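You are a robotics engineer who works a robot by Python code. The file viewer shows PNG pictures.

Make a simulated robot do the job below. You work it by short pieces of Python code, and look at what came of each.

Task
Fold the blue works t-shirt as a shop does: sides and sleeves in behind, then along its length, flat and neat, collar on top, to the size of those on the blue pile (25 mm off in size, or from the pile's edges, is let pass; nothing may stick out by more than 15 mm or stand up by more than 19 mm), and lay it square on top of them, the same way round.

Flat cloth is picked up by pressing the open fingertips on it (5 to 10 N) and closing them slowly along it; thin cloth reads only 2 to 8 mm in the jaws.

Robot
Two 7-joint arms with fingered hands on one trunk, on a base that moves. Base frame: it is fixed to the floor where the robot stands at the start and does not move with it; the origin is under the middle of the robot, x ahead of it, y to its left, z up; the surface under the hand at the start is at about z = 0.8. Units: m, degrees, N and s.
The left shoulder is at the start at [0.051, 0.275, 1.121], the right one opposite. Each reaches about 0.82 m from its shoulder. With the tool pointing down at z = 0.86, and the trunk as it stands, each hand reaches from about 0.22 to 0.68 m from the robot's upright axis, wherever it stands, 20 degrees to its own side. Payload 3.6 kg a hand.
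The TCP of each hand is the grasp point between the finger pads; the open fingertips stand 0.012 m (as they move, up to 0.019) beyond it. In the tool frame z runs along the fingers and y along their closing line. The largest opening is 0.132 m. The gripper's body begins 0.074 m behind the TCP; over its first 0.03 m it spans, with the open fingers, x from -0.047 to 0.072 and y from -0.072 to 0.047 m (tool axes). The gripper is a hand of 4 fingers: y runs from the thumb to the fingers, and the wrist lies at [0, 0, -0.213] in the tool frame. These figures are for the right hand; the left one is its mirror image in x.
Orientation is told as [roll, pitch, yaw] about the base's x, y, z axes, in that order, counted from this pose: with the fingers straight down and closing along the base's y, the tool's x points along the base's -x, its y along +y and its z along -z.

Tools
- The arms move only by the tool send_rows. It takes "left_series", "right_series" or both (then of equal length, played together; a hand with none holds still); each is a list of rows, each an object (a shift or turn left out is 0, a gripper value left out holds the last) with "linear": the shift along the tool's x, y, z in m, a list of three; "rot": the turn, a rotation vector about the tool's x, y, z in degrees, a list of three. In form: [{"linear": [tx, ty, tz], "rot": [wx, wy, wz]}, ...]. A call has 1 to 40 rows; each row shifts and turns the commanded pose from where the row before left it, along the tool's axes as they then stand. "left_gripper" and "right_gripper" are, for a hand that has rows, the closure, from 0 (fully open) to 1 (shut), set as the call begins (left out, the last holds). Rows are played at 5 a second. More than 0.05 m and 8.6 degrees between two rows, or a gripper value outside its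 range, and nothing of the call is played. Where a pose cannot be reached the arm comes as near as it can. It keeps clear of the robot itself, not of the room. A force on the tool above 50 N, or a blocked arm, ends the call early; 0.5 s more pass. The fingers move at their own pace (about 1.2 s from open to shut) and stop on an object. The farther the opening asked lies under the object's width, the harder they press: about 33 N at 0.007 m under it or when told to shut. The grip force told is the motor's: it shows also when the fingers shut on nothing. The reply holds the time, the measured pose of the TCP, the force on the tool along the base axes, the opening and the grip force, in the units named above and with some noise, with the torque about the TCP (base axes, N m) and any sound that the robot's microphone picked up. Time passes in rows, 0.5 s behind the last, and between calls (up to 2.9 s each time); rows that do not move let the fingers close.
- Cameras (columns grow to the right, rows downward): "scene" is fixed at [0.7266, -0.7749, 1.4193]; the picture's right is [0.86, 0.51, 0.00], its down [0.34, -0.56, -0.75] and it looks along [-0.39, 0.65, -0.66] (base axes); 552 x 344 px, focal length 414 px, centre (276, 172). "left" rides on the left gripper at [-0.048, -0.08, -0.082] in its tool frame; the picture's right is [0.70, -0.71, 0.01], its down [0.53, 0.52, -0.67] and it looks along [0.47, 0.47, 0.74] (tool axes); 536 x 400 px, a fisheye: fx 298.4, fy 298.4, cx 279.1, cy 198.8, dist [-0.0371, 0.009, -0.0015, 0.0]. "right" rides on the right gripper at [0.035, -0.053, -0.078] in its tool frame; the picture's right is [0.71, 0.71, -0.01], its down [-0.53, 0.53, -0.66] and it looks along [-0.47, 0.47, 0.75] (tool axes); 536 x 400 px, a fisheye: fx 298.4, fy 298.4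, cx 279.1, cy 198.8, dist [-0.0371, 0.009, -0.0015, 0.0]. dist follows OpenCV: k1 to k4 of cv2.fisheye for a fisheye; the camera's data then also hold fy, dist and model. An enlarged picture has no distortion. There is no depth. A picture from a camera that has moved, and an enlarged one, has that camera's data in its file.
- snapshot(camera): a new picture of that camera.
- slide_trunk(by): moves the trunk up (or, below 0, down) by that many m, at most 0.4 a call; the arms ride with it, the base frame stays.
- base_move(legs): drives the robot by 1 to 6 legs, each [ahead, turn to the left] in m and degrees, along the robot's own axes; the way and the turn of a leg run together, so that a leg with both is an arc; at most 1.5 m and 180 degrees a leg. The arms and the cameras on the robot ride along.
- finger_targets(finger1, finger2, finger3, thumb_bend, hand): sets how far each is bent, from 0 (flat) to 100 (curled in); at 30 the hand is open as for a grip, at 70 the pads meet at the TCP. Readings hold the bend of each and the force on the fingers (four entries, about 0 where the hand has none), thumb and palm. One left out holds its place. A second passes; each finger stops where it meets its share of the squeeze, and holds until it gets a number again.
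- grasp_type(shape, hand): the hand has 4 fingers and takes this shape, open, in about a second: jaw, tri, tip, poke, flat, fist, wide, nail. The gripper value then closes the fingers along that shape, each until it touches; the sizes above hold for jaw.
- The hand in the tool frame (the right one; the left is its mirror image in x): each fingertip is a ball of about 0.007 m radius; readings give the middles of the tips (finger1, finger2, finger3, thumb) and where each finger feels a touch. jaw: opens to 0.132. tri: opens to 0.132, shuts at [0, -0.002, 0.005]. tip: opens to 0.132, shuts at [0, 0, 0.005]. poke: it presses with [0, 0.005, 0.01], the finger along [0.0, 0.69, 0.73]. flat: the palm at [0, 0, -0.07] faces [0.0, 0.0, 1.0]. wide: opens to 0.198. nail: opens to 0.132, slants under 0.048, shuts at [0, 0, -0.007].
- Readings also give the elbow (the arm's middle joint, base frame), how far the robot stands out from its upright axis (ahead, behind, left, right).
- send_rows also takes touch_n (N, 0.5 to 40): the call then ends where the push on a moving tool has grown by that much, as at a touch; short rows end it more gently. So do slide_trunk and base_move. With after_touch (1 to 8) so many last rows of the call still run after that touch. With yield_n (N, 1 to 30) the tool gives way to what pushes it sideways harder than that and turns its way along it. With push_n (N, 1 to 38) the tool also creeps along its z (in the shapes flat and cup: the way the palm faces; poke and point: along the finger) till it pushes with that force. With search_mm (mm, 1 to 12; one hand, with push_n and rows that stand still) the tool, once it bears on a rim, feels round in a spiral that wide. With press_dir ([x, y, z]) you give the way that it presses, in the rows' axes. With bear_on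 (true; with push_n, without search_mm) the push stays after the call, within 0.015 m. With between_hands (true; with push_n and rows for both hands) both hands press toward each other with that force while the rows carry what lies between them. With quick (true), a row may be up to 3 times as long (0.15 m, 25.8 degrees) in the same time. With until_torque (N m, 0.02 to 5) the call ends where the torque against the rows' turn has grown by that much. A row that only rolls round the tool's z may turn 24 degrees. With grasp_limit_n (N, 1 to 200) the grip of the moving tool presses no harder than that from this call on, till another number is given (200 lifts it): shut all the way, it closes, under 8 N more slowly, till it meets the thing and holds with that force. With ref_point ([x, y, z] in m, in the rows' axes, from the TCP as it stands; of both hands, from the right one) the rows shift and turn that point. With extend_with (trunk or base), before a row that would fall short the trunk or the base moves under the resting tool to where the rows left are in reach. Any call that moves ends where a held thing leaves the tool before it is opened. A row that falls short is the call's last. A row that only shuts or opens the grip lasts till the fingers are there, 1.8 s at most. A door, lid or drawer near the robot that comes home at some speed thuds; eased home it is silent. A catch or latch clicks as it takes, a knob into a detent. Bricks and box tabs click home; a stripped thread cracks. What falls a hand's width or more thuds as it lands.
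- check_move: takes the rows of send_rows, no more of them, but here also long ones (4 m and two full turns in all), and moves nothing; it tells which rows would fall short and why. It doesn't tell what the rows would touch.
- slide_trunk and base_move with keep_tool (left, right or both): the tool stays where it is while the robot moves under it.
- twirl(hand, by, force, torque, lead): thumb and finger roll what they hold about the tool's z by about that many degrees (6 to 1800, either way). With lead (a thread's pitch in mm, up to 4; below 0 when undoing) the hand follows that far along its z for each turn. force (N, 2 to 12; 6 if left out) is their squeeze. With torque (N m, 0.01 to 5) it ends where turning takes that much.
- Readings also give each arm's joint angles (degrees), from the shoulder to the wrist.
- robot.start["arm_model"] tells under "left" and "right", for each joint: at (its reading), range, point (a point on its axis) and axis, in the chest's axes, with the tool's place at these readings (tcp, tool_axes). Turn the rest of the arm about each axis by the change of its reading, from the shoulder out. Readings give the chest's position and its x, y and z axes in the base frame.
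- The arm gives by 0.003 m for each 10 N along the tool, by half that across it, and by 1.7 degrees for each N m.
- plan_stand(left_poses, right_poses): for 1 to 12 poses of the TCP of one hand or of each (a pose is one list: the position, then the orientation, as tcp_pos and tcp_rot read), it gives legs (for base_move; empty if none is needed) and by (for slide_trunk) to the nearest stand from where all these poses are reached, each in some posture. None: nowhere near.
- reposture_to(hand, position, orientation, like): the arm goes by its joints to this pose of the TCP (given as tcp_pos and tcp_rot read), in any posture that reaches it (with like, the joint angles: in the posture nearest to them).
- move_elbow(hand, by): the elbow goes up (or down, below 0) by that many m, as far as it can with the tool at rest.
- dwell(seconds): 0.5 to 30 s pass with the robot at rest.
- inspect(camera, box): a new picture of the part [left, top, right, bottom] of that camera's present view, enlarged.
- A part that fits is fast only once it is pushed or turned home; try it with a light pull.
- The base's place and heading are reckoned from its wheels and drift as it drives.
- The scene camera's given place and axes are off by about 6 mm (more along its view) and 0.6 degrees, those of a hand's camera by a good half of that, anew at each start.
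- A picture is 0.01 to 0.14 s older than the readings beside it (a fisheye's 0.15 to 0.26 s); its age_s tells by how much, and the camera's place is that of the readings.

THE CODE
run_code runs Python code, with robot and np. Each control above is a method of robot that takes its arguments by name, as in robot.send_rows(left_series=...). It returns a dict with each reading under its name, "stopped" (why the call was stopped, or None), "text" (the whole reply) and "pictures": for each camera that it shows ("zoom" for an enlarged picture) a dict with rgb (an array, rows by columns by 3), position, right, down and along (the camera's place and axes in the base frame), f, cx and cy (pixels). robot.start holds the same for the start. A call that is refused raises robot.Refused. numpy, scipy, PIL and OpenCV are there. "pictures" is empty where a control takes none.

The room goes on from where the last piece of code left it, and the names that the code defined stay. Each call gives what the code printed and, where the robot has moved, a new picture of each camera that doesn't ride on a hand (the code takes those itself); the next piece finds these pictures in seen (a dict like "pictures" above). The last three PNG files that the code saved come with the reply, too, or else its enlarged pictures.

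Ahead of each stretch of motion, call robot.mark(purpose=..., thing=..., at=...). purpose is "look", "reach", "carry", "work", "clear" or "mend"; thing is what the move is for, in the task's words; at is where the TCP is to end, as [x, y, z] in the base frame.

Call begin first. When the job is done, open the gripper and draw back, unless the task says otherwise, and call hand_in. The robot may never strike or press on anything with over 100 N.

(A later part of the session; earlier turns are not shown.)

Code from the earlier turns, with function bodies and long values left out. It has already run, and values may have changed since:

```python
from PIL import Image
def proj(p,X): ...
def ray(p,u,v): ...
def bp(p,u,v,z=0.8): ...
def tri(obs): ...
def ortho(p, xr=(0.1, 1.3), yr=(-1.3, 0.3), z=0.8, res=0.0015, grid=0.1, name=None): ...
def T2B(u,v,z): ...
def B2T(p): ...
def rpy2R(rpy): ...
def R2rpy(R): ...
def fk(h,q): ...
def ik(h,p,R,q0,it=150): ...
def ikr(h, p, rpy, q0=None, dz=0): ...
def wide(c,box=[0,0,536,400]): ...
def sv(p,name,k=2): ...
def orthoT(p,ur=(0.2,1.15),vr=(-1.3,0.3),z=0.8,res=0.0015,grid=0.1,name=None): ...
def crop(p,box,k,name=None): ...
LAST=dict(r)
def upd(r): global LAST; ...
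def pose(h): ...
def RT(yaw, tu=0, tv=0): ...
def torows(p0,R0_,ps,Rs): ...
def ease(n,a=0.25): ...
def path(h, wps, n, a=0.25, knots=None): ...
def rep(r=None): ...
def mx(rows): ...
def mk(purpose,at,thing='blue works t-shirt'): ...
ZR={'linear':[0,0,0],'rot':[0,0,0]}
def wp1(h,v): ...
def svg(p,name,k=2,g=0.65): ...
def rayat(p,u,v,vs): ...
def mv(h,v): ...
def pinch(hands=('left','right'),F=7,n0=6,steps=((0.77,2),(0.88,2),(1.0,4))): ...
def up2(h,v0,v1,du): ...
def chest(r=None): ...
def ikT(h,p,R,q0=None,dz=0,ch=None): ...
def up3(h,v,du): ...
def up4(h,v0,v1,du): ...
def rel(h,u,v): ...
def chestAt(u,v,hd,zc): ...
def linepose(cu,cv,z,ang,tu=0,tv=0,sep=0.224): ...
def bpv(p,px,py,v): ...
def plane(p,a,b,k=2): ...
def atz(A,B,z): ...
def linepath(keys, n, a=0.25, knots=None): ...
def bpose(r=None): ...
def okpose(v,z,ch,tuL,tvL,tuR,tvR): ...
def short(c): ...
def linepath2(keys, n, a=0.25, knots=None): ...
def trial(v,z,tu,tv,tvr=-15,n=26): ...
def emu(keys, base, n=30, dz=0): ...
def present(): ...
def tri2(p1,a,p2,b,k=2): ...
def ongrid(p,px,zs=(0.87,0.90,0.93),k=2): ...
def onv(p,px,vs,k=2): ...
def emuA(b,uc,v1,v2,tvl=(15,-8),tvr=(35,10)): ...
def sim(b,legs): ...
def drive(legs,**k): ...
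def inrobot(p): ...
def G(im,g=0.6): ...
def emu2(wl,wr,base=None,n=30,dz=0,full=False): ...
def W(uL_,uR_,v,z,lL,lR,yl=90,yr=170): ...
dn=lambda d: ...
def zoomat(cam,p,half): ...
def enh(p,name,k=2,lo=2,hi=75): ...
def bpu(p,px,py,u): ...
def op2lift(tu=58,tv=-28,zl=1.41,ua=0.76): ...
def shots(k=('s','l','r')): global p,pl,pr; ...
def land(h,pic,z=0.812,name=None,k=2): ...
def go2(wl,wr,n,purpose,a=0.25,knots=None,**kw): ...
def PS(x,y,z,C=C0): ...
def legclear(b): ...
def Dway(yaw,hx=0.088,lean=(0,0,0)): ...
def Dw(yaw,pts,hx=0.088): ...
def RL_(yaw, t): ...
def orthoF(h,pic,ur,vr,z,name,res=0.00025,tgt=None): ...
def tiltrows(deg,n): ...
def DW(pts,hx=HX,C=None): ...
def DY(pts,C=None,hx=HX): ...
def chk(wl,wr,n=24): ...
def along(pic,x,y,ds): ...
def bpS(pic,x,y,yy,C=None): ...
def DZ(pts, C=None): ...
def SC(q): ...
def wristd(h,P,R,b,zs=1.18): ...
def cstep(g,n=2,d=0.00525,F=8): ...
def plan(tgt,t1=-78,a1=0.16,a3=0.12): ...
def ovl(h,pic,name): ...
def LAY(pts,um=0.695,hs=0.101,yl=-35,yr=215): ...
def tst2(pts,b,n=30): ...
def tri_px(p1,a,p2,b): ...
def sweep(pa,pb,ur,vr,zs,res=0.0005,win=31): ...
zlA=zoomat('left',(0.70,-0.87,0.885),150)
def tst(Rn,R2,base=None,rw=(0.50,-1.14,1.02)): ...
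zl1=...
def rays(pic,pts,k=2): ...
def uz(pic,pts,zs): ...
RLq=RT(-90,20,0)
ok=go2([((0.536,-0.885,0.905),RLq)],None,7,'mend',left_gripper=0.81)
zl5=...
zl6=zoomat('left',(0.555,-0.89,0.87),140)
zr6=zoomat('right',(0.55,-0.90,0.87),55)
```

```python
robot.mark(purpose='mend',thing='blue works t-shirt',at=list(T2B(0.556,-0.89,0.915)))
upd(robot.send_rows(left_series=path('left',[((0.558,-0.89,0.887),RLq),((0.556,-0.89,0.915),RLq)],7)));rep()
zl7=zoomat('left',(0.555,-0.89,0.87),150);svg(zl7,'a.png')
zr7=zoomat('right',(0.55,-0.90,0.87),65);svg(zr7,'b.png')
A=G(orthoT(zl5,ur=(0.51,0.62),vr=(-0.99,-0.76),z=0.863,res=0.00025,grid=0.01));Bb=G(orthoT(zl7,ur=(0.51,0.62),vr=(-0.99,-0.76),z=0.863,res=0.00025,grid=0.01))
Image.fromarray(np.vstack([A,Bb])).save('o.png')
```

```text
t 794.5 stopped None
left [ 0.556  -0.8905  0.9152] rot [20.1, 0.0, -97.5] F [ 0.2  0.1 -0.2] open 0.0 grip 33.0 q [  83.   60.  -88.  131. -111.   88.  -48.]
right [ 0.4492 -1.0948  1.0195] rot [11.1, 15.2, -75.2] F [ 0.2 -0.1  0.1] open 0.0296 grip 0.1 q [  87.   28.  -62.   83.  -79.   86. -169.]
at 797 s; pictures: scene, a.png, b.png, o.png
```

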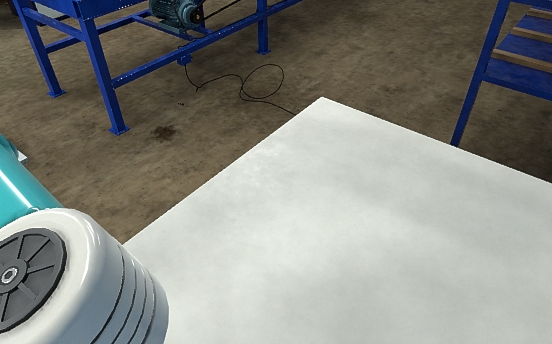

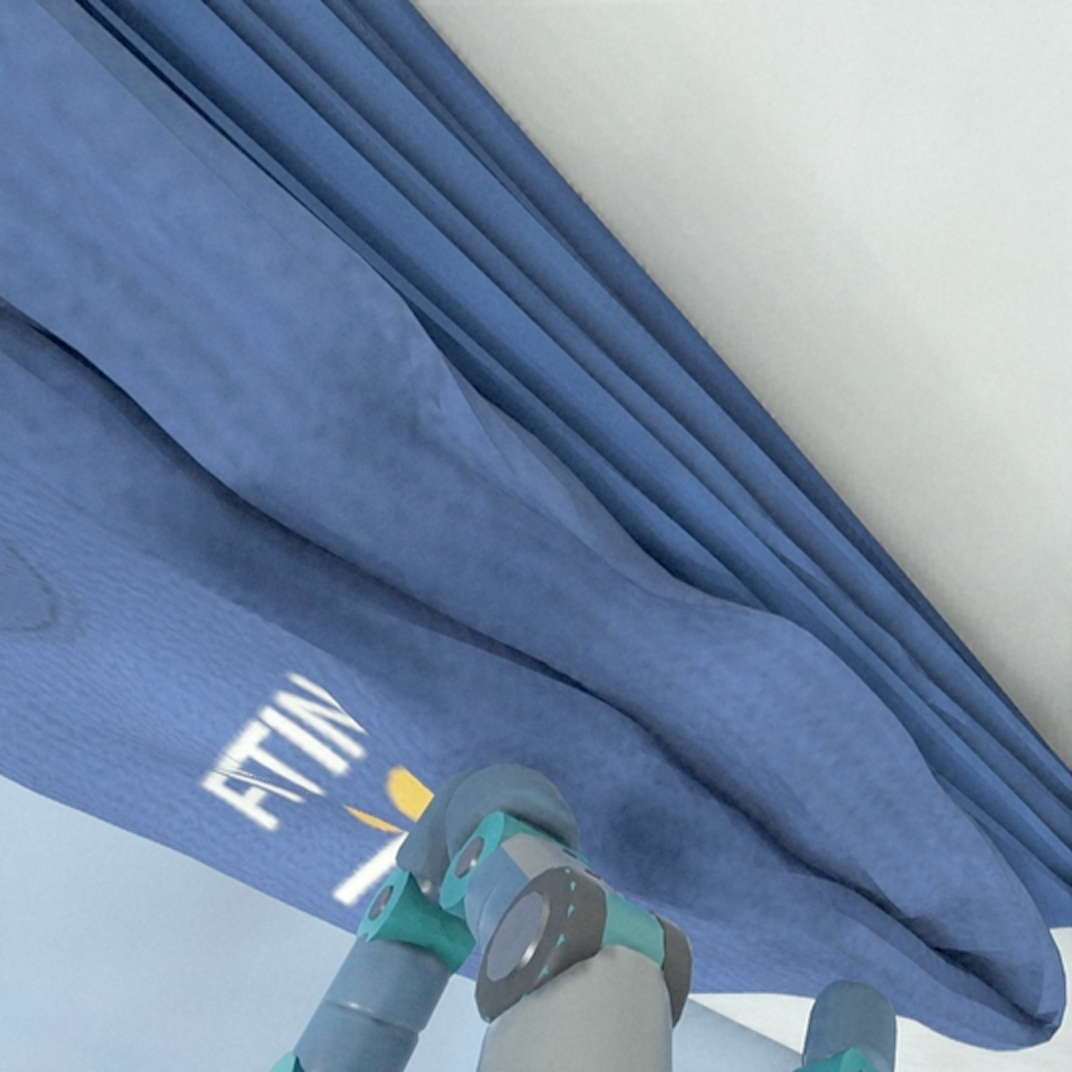

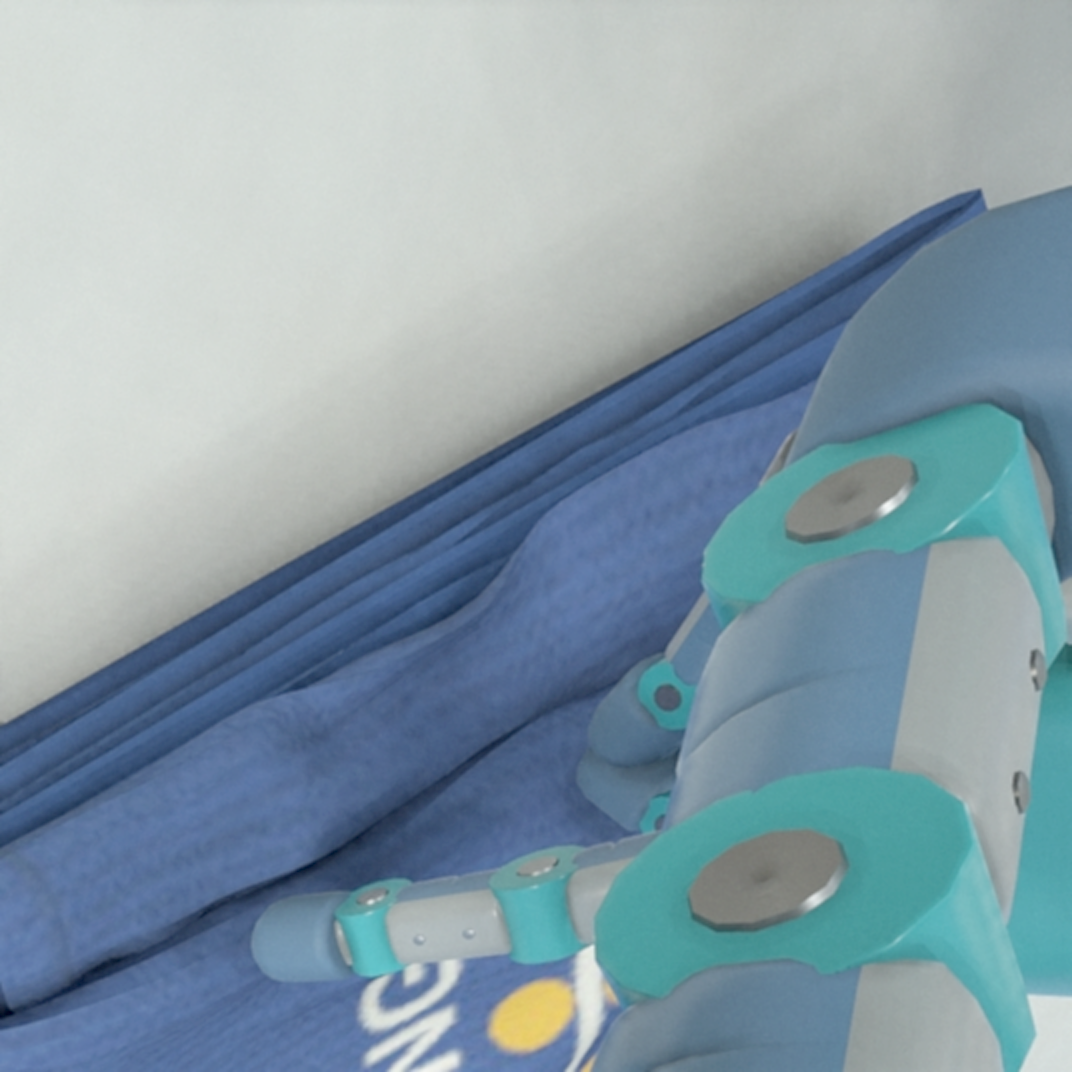

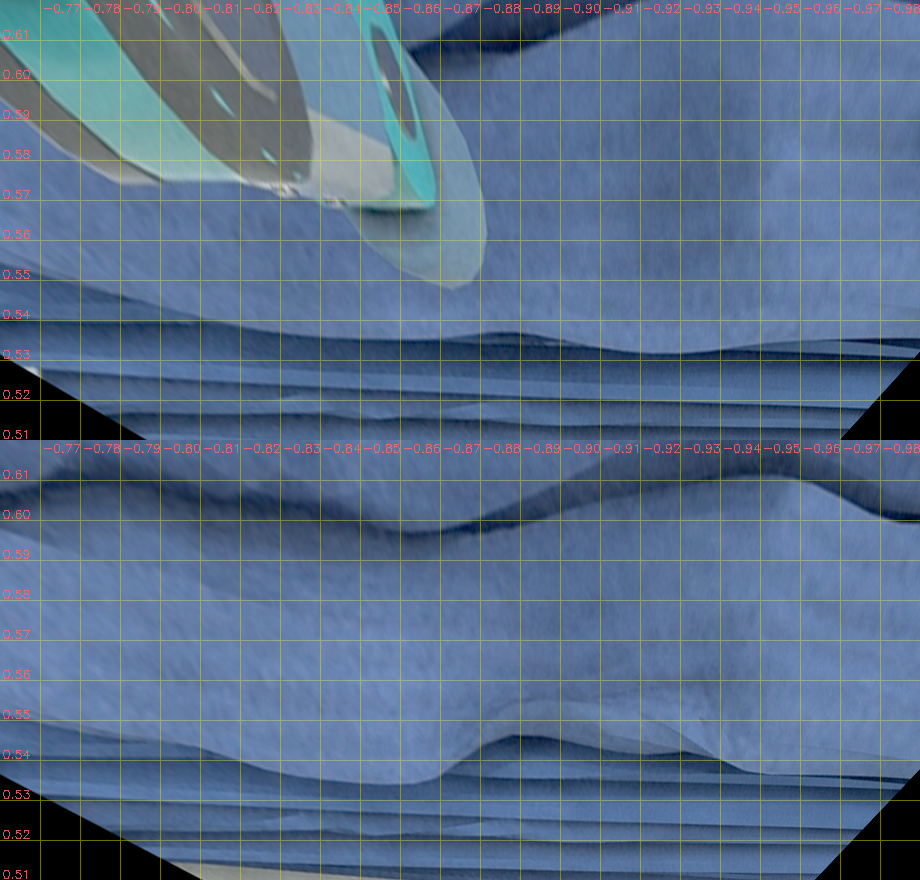

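```python
robot.mark(purpose='mend',thing='blue works t-shirt',at=list(T2B(0.557,-0.84,0.878)))
ser=path('left',[((0.540,-0.85,0.905),RLq),((0.535,-0.84,0.883),RLq),((0.543,-0.84,0.8735),RLq)],10)
upd(robot.send_rows(left_series=ser,left_gripper=0.81));rep()
upd(robot.send_rows(left_series=path('left',[((0.551,-0.84,0.876),RLq)],3),left_gripper=0.9))
upd(robot.send_rows(left_series=path('left',[((0.557,-0.84,0.878),RLq)],3)+[ZR],left_gripper=1.0));rep()
zl6=zoomat('left',(0.555,-0.85,0.87),150);svg(zl6,'a.png')
```

```text
t 799.8 stopped None
left [ 0.5417 -0.8401  0.8736] rot [20.0, -0.1, -97.0] F [-0.   0.2 -0.4] open 0.0255 grip 0.1 q [  76.   64.  -92.  138. -122.   87.  -43.]
right [ 0.4491 -1.0949  1.0196] rot [11.1, 15.2, -75.2] F [ 0.2 -0.1  0.2] open 0.0296 grip 0.1 q [  87.   28.  -62.   83.  -79.   86. -169.]
t 802.6 stopped None
left [ 0.5569 -0.8398  0.8773] rot [20.0, -0.1, -97.0] F [-0.4 -0.1 -0.3] open 0.0 grip 33.2 q [  76.   66.  -91.  137. -121.   85.  -46.]
right [ 0.4491 -1.0947  1.0196] rot [11.1, 15.2, -75.2] F [0.2 0.  0.1] open 0.0296 grip 0.1 q [  87.   28.  -62.   83.  -79.   86. -169.]
at 804 s; pictures: scene, a.png
```

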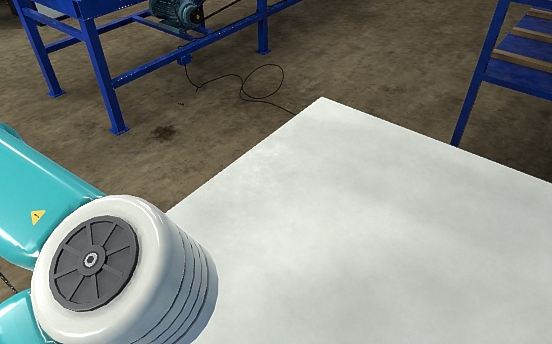

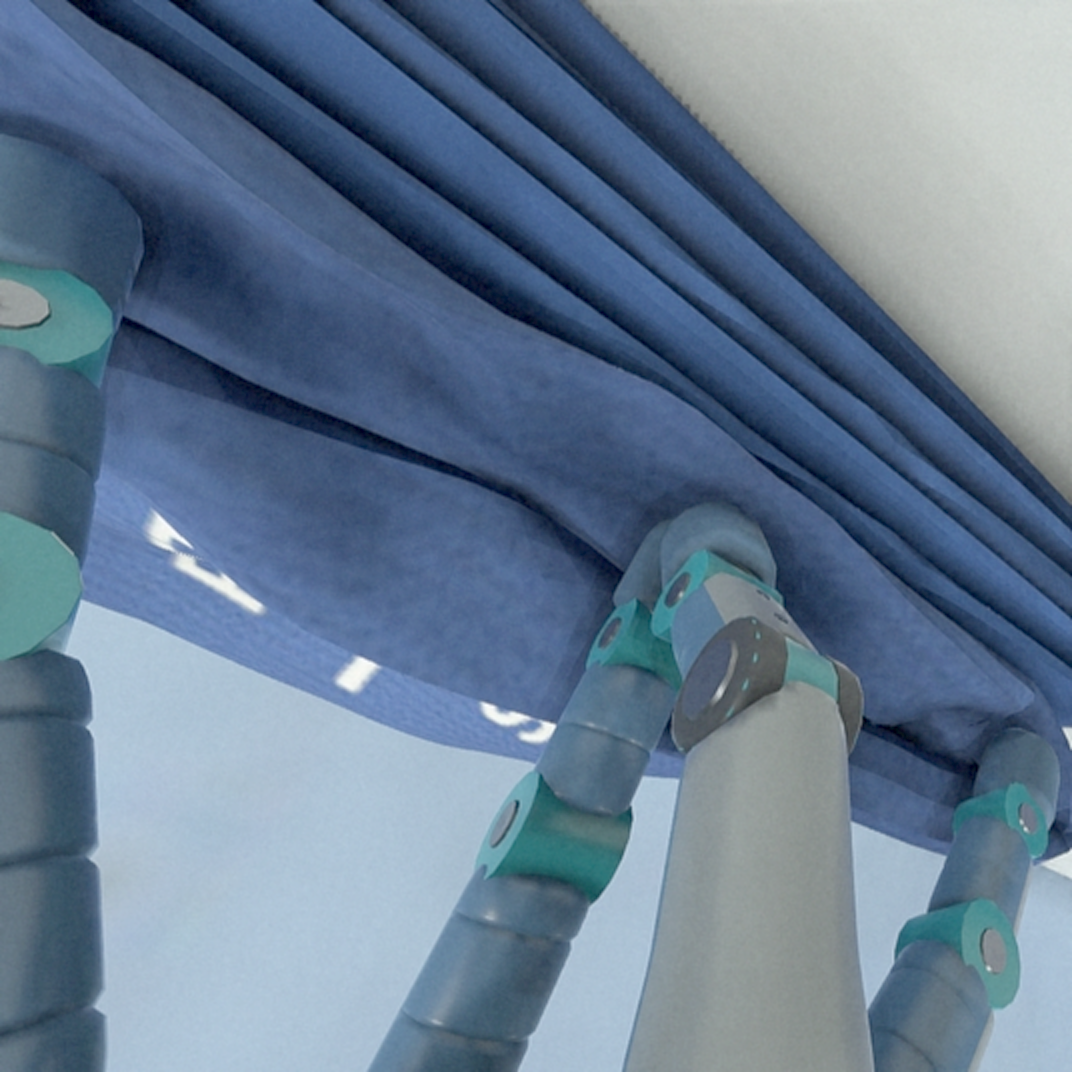

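```python
robot.mark(purpose='mend',thing='blue works t-shirt',at=list(T2B(0.57,-0.865,0.93)))
upd(robot.send_rows(left_series=path('left',[((0.559,-0.842,0.895),RLq),((0.57,-0.865,0.93),RLq)],8),left_gripper=0.78));rep()
zl8=zoomat('left',(0.555,-0.87,0.87),160);svg(zl8,'a.png')
zr8=zoomat('right',(0.55,-0.90,0.87),65);svg(zr8,'b.png')
A=G(orthoT(zl7,ur=(0.51,0.62),vr=(-0.99,-0.76),z=0.863,res=0.00025,grid=0.01));Bb=G(orthoT(zl8,ur=(0.51,0.62),vr=(-0.99,-0.76),z=0.863,res=0.00025,grid=0.01))
Image.fromarray(np.vstack([A,Bb])).save('o.png'); print(B2T(np.array(zl8['position'])))
```

```text
t 806.0 stopped None
left [ 0.5706 -0.8651  0.9296] rot [20.0, 0.1, -97.5] F [ 0.1  0.1 -0.1] open 0.027 grip 0.0 q [  83.   66.  -86.  134. -110.   87.  -52.]
right [ 0.4492 -1.0948  1.0195] rot [11.1, 15.2, -75.2] F [0.1 0.  0.1] open 0.0296 grip 0.2 q [  87.   28.  -62.   83.  -79.   86. -169.]
[ 0.45977868 -0.90521232  0.9693    ]
at 806 s; pictures: scene, a.png, b.png, o.png
```

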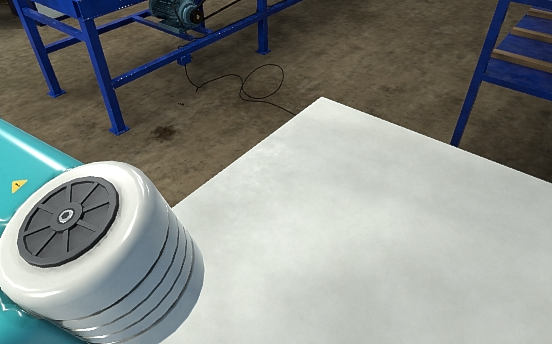

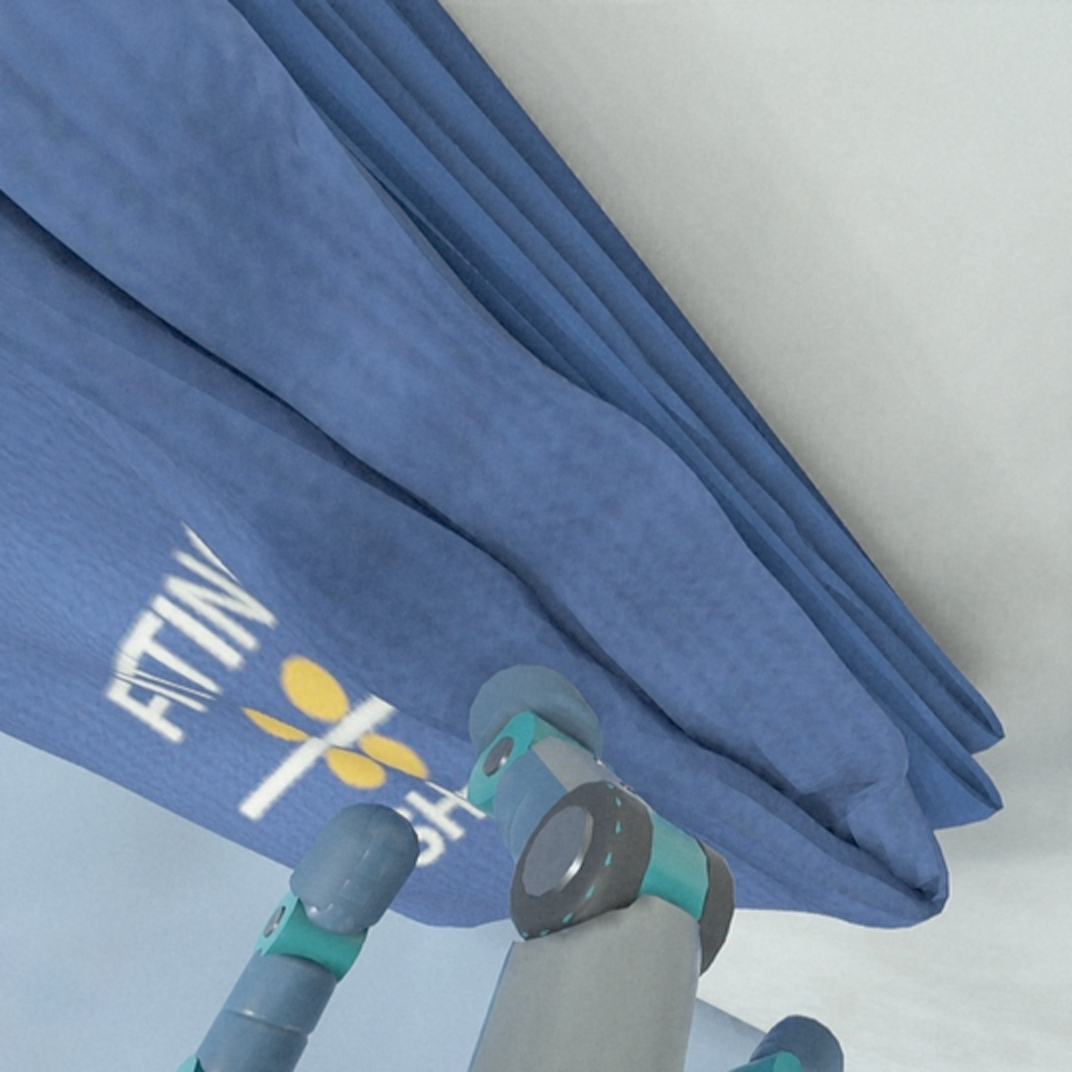

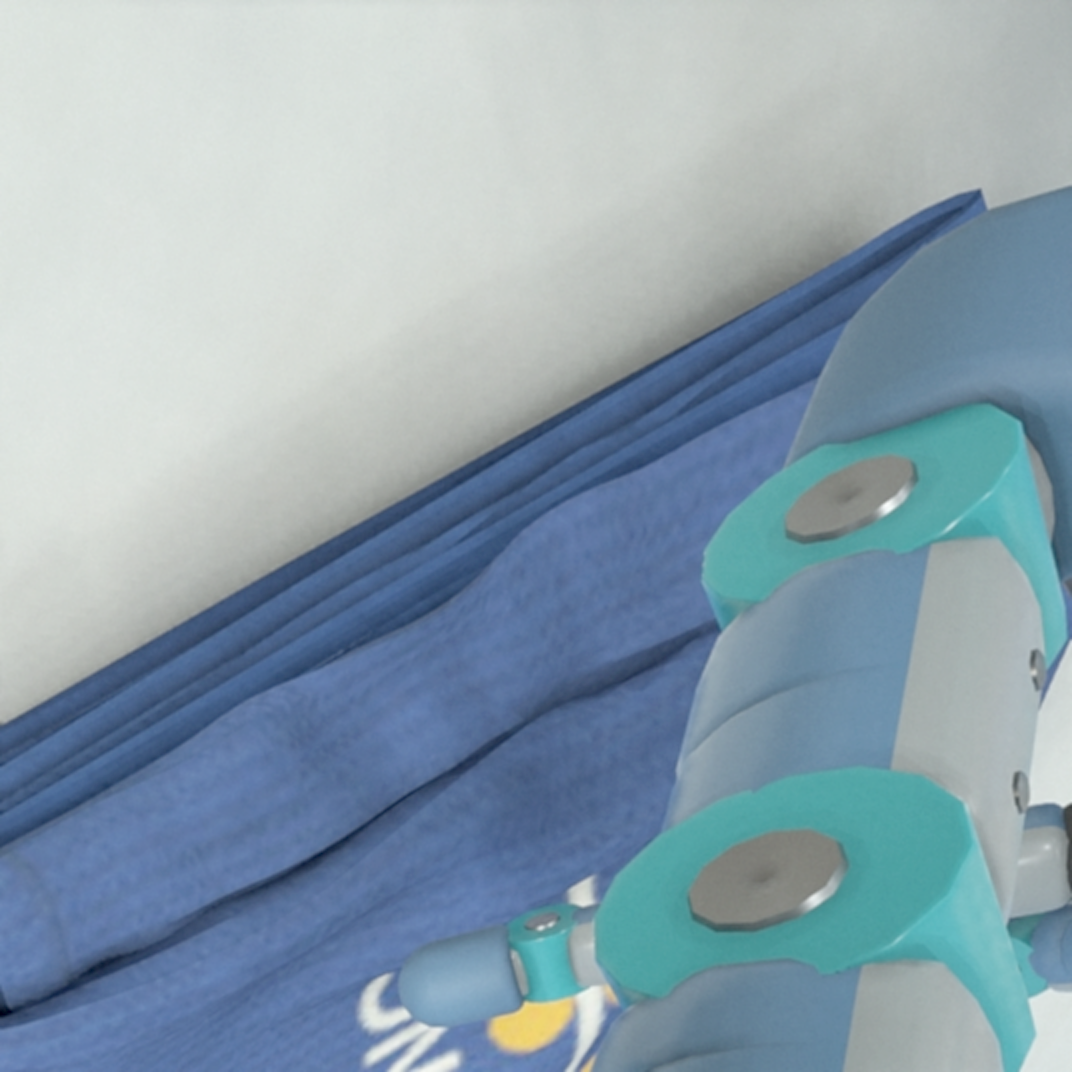

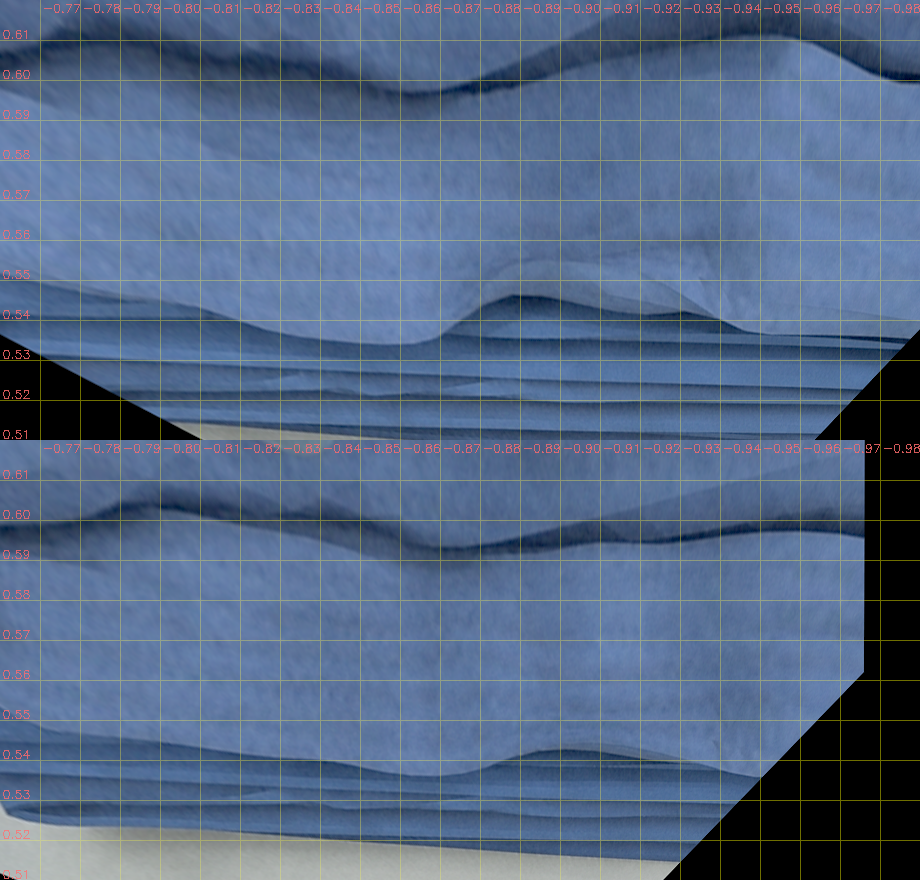

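```python
A=G(orthoT(zlA,ur=(0.79,0.87),vr=(-1.08,-0.68),z=0.86,res=0.0003,grid=0.01),0.5)
Bb=G(orthoT(zlA,ur=(0.79,0.87),vr=(-1.08,-0.68),z=0.805,res=0.0003,grid=0.01),0.5)
C=G(orthoT(zl8,ur=(0.51,0.59),vr=(-1.08,-0.68),z=0.805,res=0.0003,grid=0.01),0.5)
Image.fromarray(np.vstack([A,Bb,C])).save('o.png')
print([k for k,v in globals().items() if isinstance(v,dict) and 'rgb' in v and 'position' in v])
```

```text
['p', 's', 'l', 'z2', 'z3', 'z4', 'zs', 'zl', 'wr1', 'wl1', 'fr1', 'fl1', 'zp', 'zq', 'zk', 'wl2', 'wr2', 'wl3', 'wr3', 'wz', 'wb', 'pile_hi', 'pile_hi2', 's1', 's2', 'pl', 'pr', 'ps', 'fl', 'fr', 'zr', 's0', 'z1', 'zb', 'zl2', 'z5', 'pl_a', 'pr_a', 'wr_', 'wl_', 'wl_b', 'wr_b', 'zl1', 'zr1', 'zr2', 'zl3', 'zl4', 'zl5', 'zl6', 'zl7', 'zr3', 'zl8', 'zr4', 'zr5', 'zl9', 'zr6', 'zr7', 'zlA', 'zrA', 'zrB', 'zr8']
at 806 s; pictures: o.png
```

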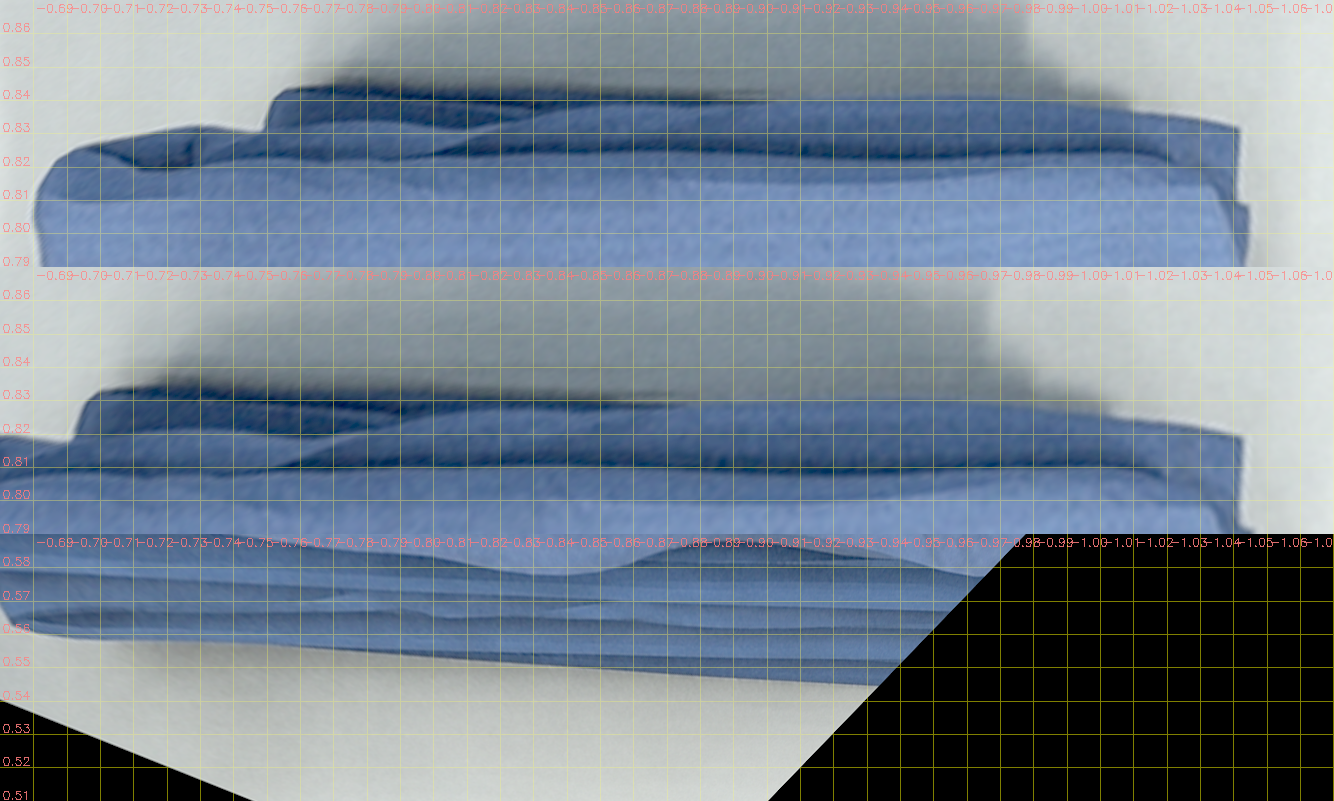

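```python
RLr=RT(-90,8,0)
w=[((0.560,-0.893,0.895),RLr),((0.560,-0.895,0.879),RLr)]
print(chk(w+[((0.586,-0.895,0.872),RLr)],[(B2T(pose('right')[0]),pose('right')[1])]*3,16))
robot.mark(purpose='mend',thing='blue works t-shirt',at=list(T2B(0.586,-0.895,0.873)))
upd(robot.send_rows(left_series=path('left',w,8),left_gripper=1.0));rep();print(LAST['left_fingertips'])
upd(robot.send_rows(left_series=[{'linear':[0,0,0.003],'rot':[0,0,0]}]*4,touch_n=3));rep();print(LAST['left_finger forces'])
zl9=zoomat('left',(0.56,-0.895,0.868),160);svg(zl9,'a.png')
zr9=zoomat('right',(0.55,-0.90,0.87),65);svg(zr9,'b.png')
```

```text
OK
t 808.1 stopped None
left [ 0.5597 -0.8949  0.8792] rot [7.8, 0.0, -97.0] F [-0.2  0.2  0.3] open 0.0 grip 33.0 q [  77.   62.  -85.  122. -105.   78.  -59.]
right [ 0.4491 -1.0949  1.0196] rot [11.1, 15.2, -75.2] F [0.2 0.  0.1] open 0.0296 grip 0.0 q [  87.   28.  -62.   83.  -79.   86. -169.]
[[-0.085, 0.0, 0.0], [-0.0007, 0.0044, 0.0051], [0.0819, 0.0001, 0.0008], [-0.0001, -0.0024, 0.0014]]
t 809.7 stopped stopped in row 4 (left hand): the force on the tool changed by as much as was asked; the commanded pose now lies on the row's line, as far along as the tool got
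left [ 0.5601 -0.8955  0.8736] rot [7.9, -0.1, -97.0] F [-0.5  0.   2.5] open 0.0 grip 33.2 q [  76.   61.  -86.  122. -106.   78.  -59.]
right [ 0.4488 -1.0947  1.0196] rot [11.1, 15.1, -75.2] F [-0.   0.1  0.2] open 0.0296 grip 0.1 q [  87.   28.  -62.   83.  -79.   86. -169.]
[0.0, 0.0, 0.0, 0.0, 0.0, 0.0]
at 810 s; pictures: scene, a.png, b.png
```

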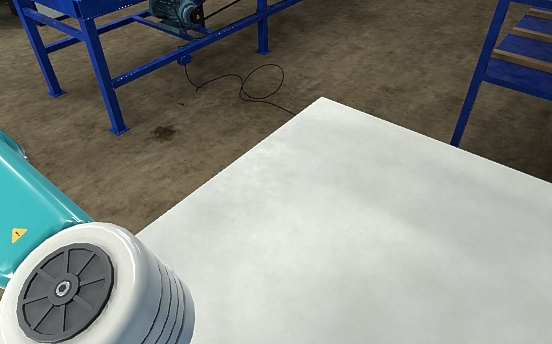

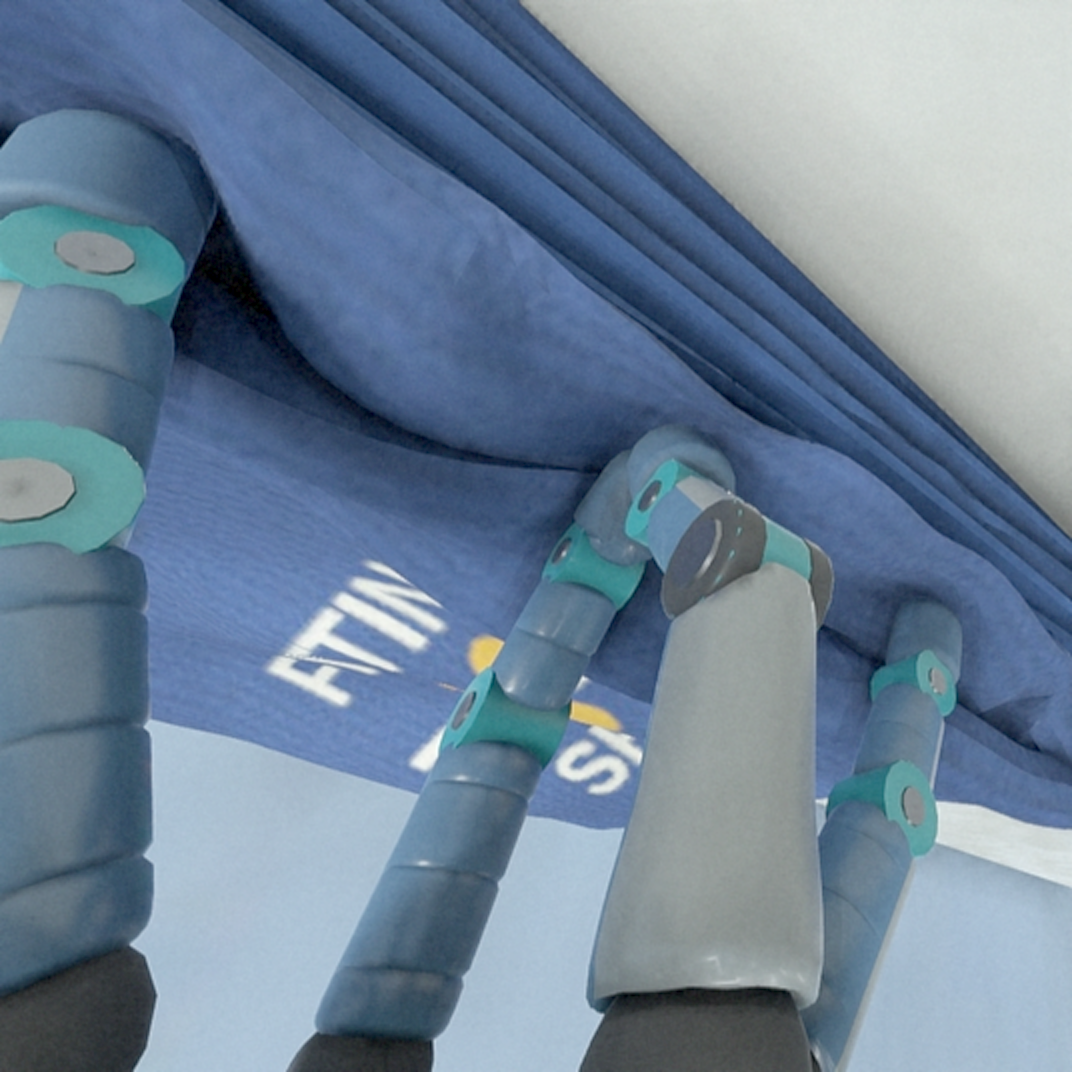

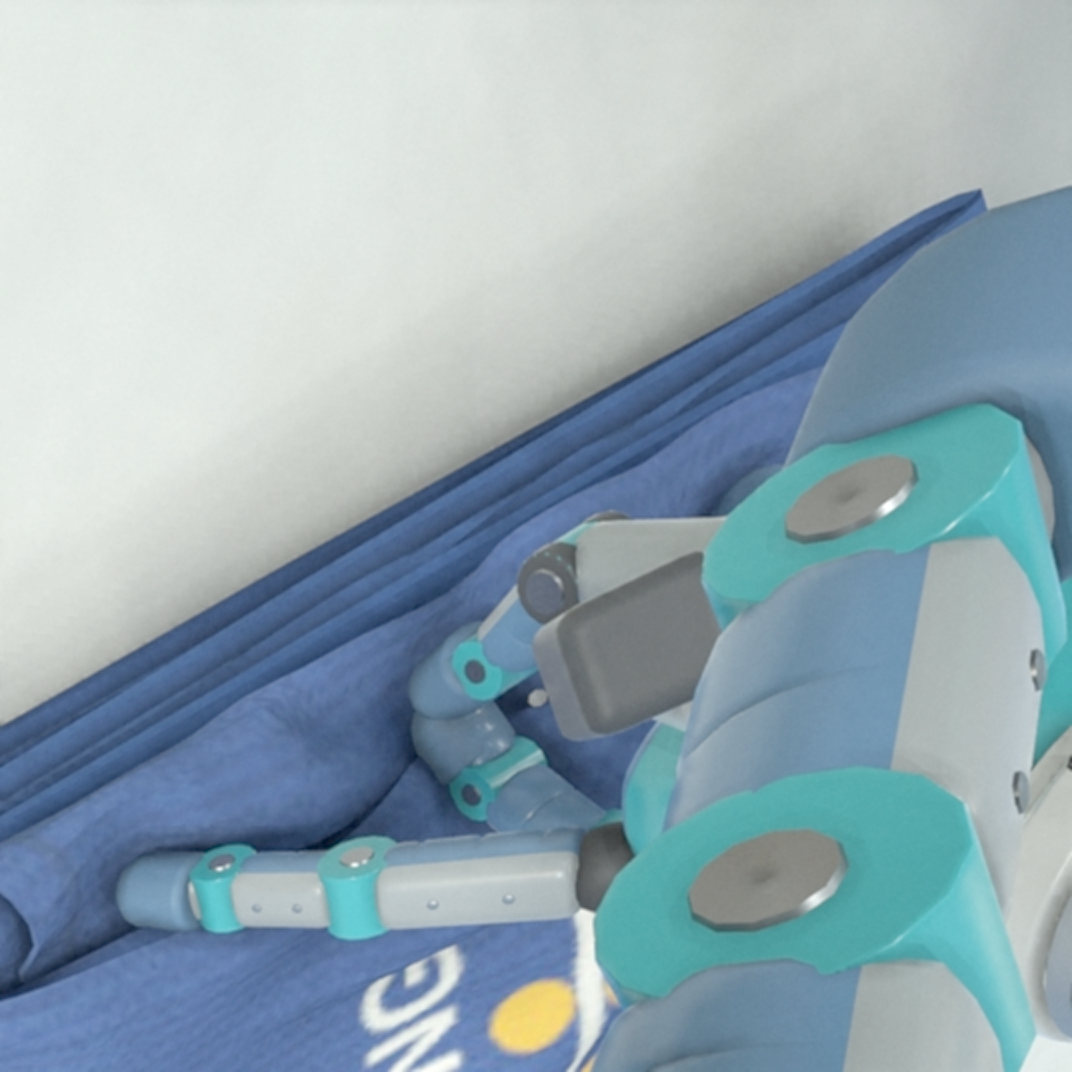

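```python
upd(robot.send_rows(left_series=path('left',[((0.584,-0.8955,0.8735),RT(-90,10,0))],8)));rep()
zl9=zoomat('left',(0.575,-0.895,0.868),160);svg(zl9,'a.png')
zr9=zoomat('right',(0.57,-0.90,0.87),85);svg(zr9,'b.png')
```

```text
t 811.4 stopped None
left [ 0.5832 -0.8949  0.8735] rot [10.2, 0.1, -97.2] F [-1.5 -0.5  2.4] open 0.0 grip 33.2 q [  76.   62.  -86.  120. -107.   78.  -62.]
right [ 0.4488 -1.0948  1.0197] rot [11.1, 15.1, -75.2] F [0.  0.  0.2] open 0.0296 grip 0.0 q [  87.   28.  -62.   83.  -79.   86. -169.]
at 812 s; pictures: scene, a.png, b.png
```

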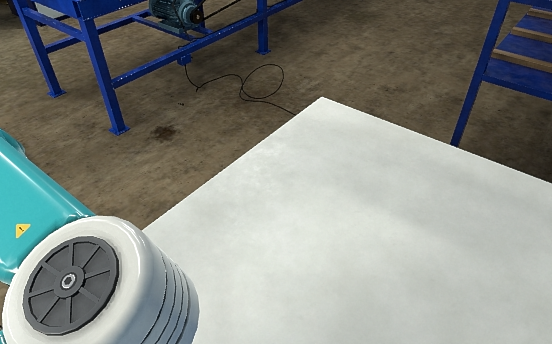

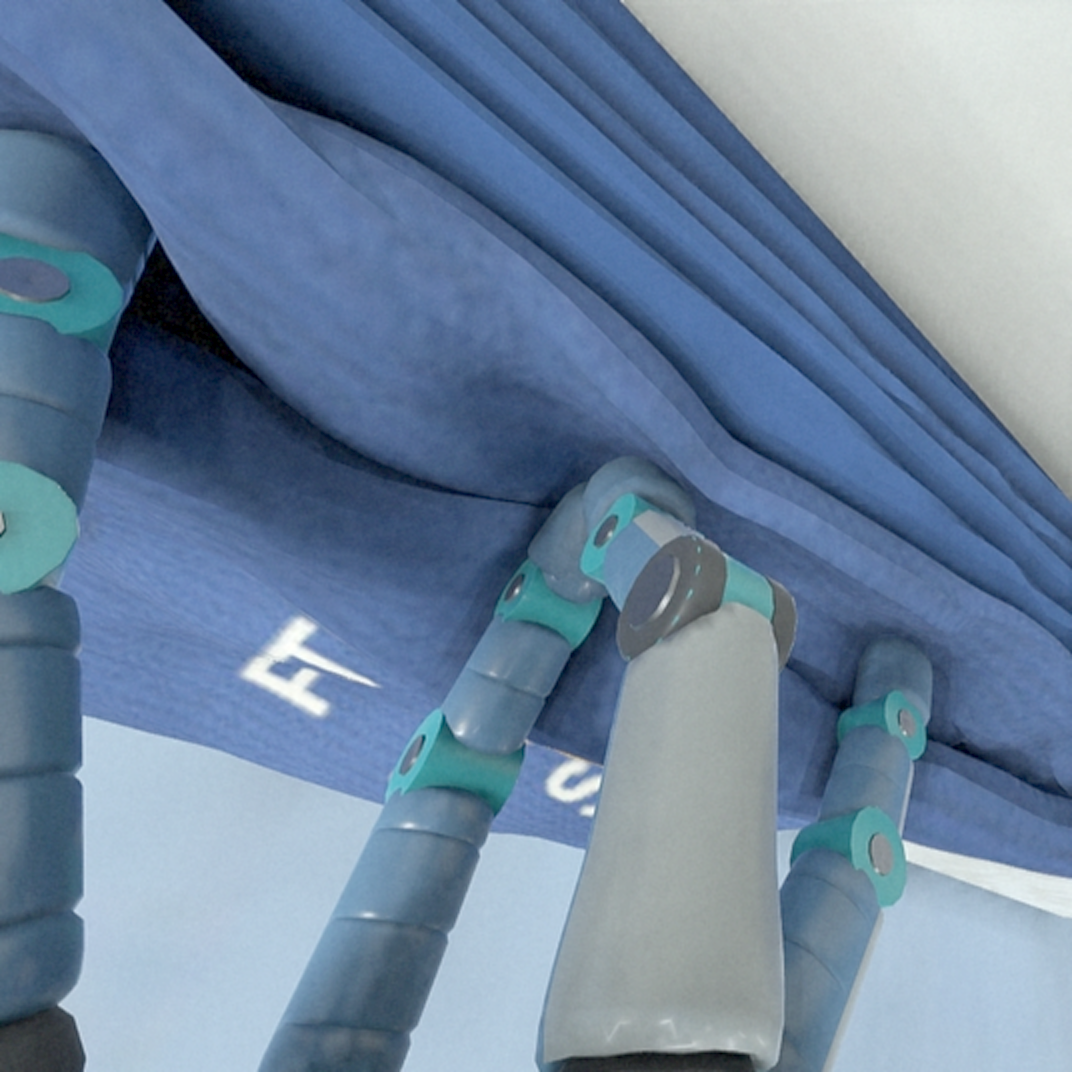

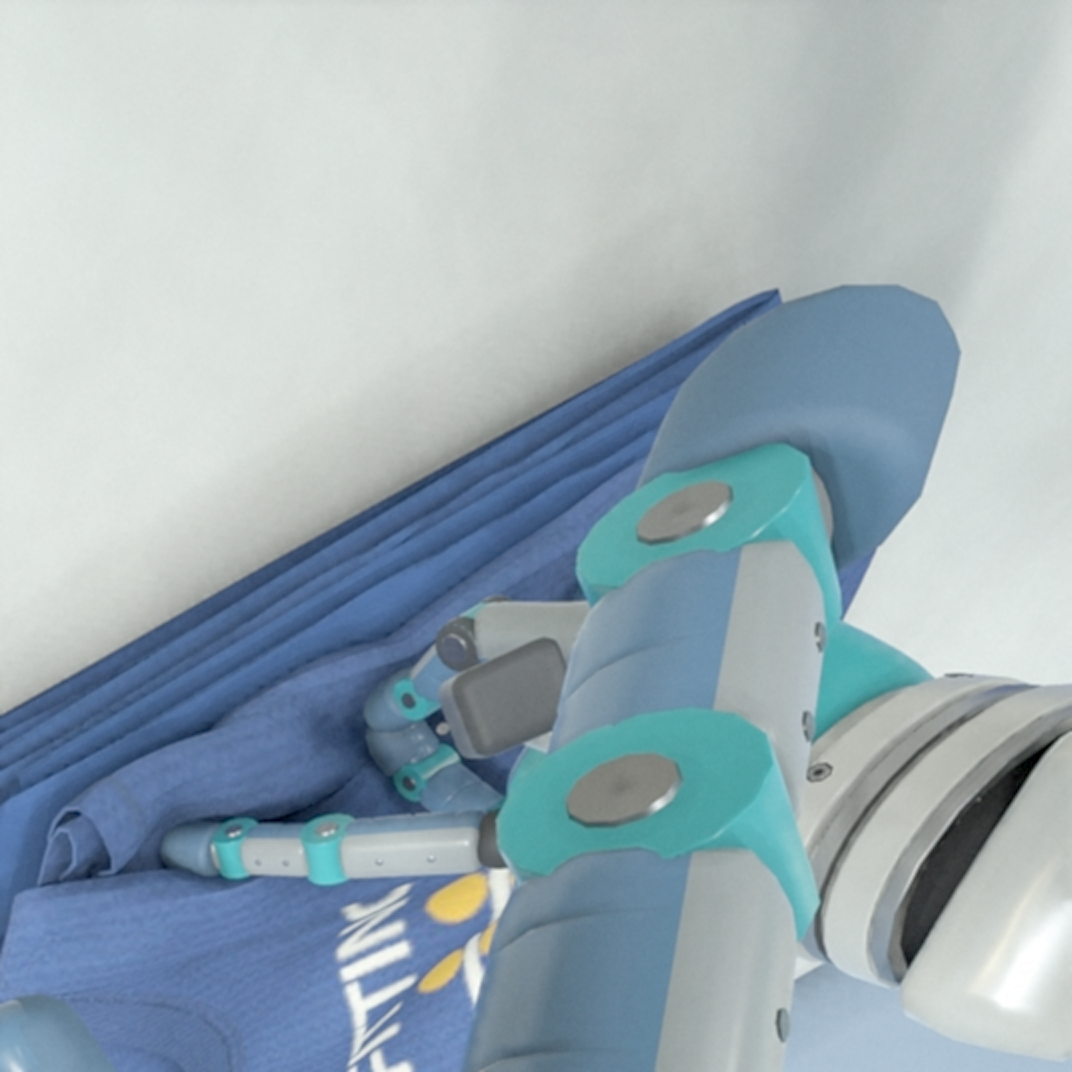

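```python
robot.mark(purpose='mend',thing='blue works t-shirt',at=list(T2B(0.58,-0.885,0.94)))
upd(robot.send_rows(left_series=path('left',[((0.582,-0.895,0.89),RT(-90,12,0)),((0.578,-0.885,0.94),RT(-90,15,0))],10)));rep()
zl9=zoomat('left',(0.565,-0.87,0.87),170);svg(zl9,'a.png')
zr9=zoomat('right',(0.57,-0.92,0.87),95);svg(zr9,'b.png')
wl3=wide('left')
A=G(orthoT(zl8,ur=(0.51,0.62),vr=(-1.05,-0.70),z=0.863,res=0.0003,grid=0.01));Bb=G(orthoT(wl3,ur=(0.51,0.62),vr=(-1.05,-0.70),z=0.863,res=0.0003,grid=0.01))
Image.fromarray(np.vstack([A,Bb])).save('o.png');print(B2T(np.array(zl9['position'])))
```

```text
t 813.9 stopped None
left [ 0.5795 -0.8854  0.939 ] rot [14.9, -0.1, -97.2] F [ 0.2  0.  -0.4] open 0.0 grip 33.1 q [  83.   66.  -82.  127. -103.   85.  -58.]
right [ 0.4492 -1.0948  1.0195] rot [11.1, 15.2, -75.2] F [-0.   0.1  0.3] open 0.0296 grip 0.0 q [  87.   28.  -62.   83.  -79.   86. -169.]
[ 0.47187442 -0.92595992  0.9894    ]
at 814 s; pictures: scene, a.png, b.png, o.png
```

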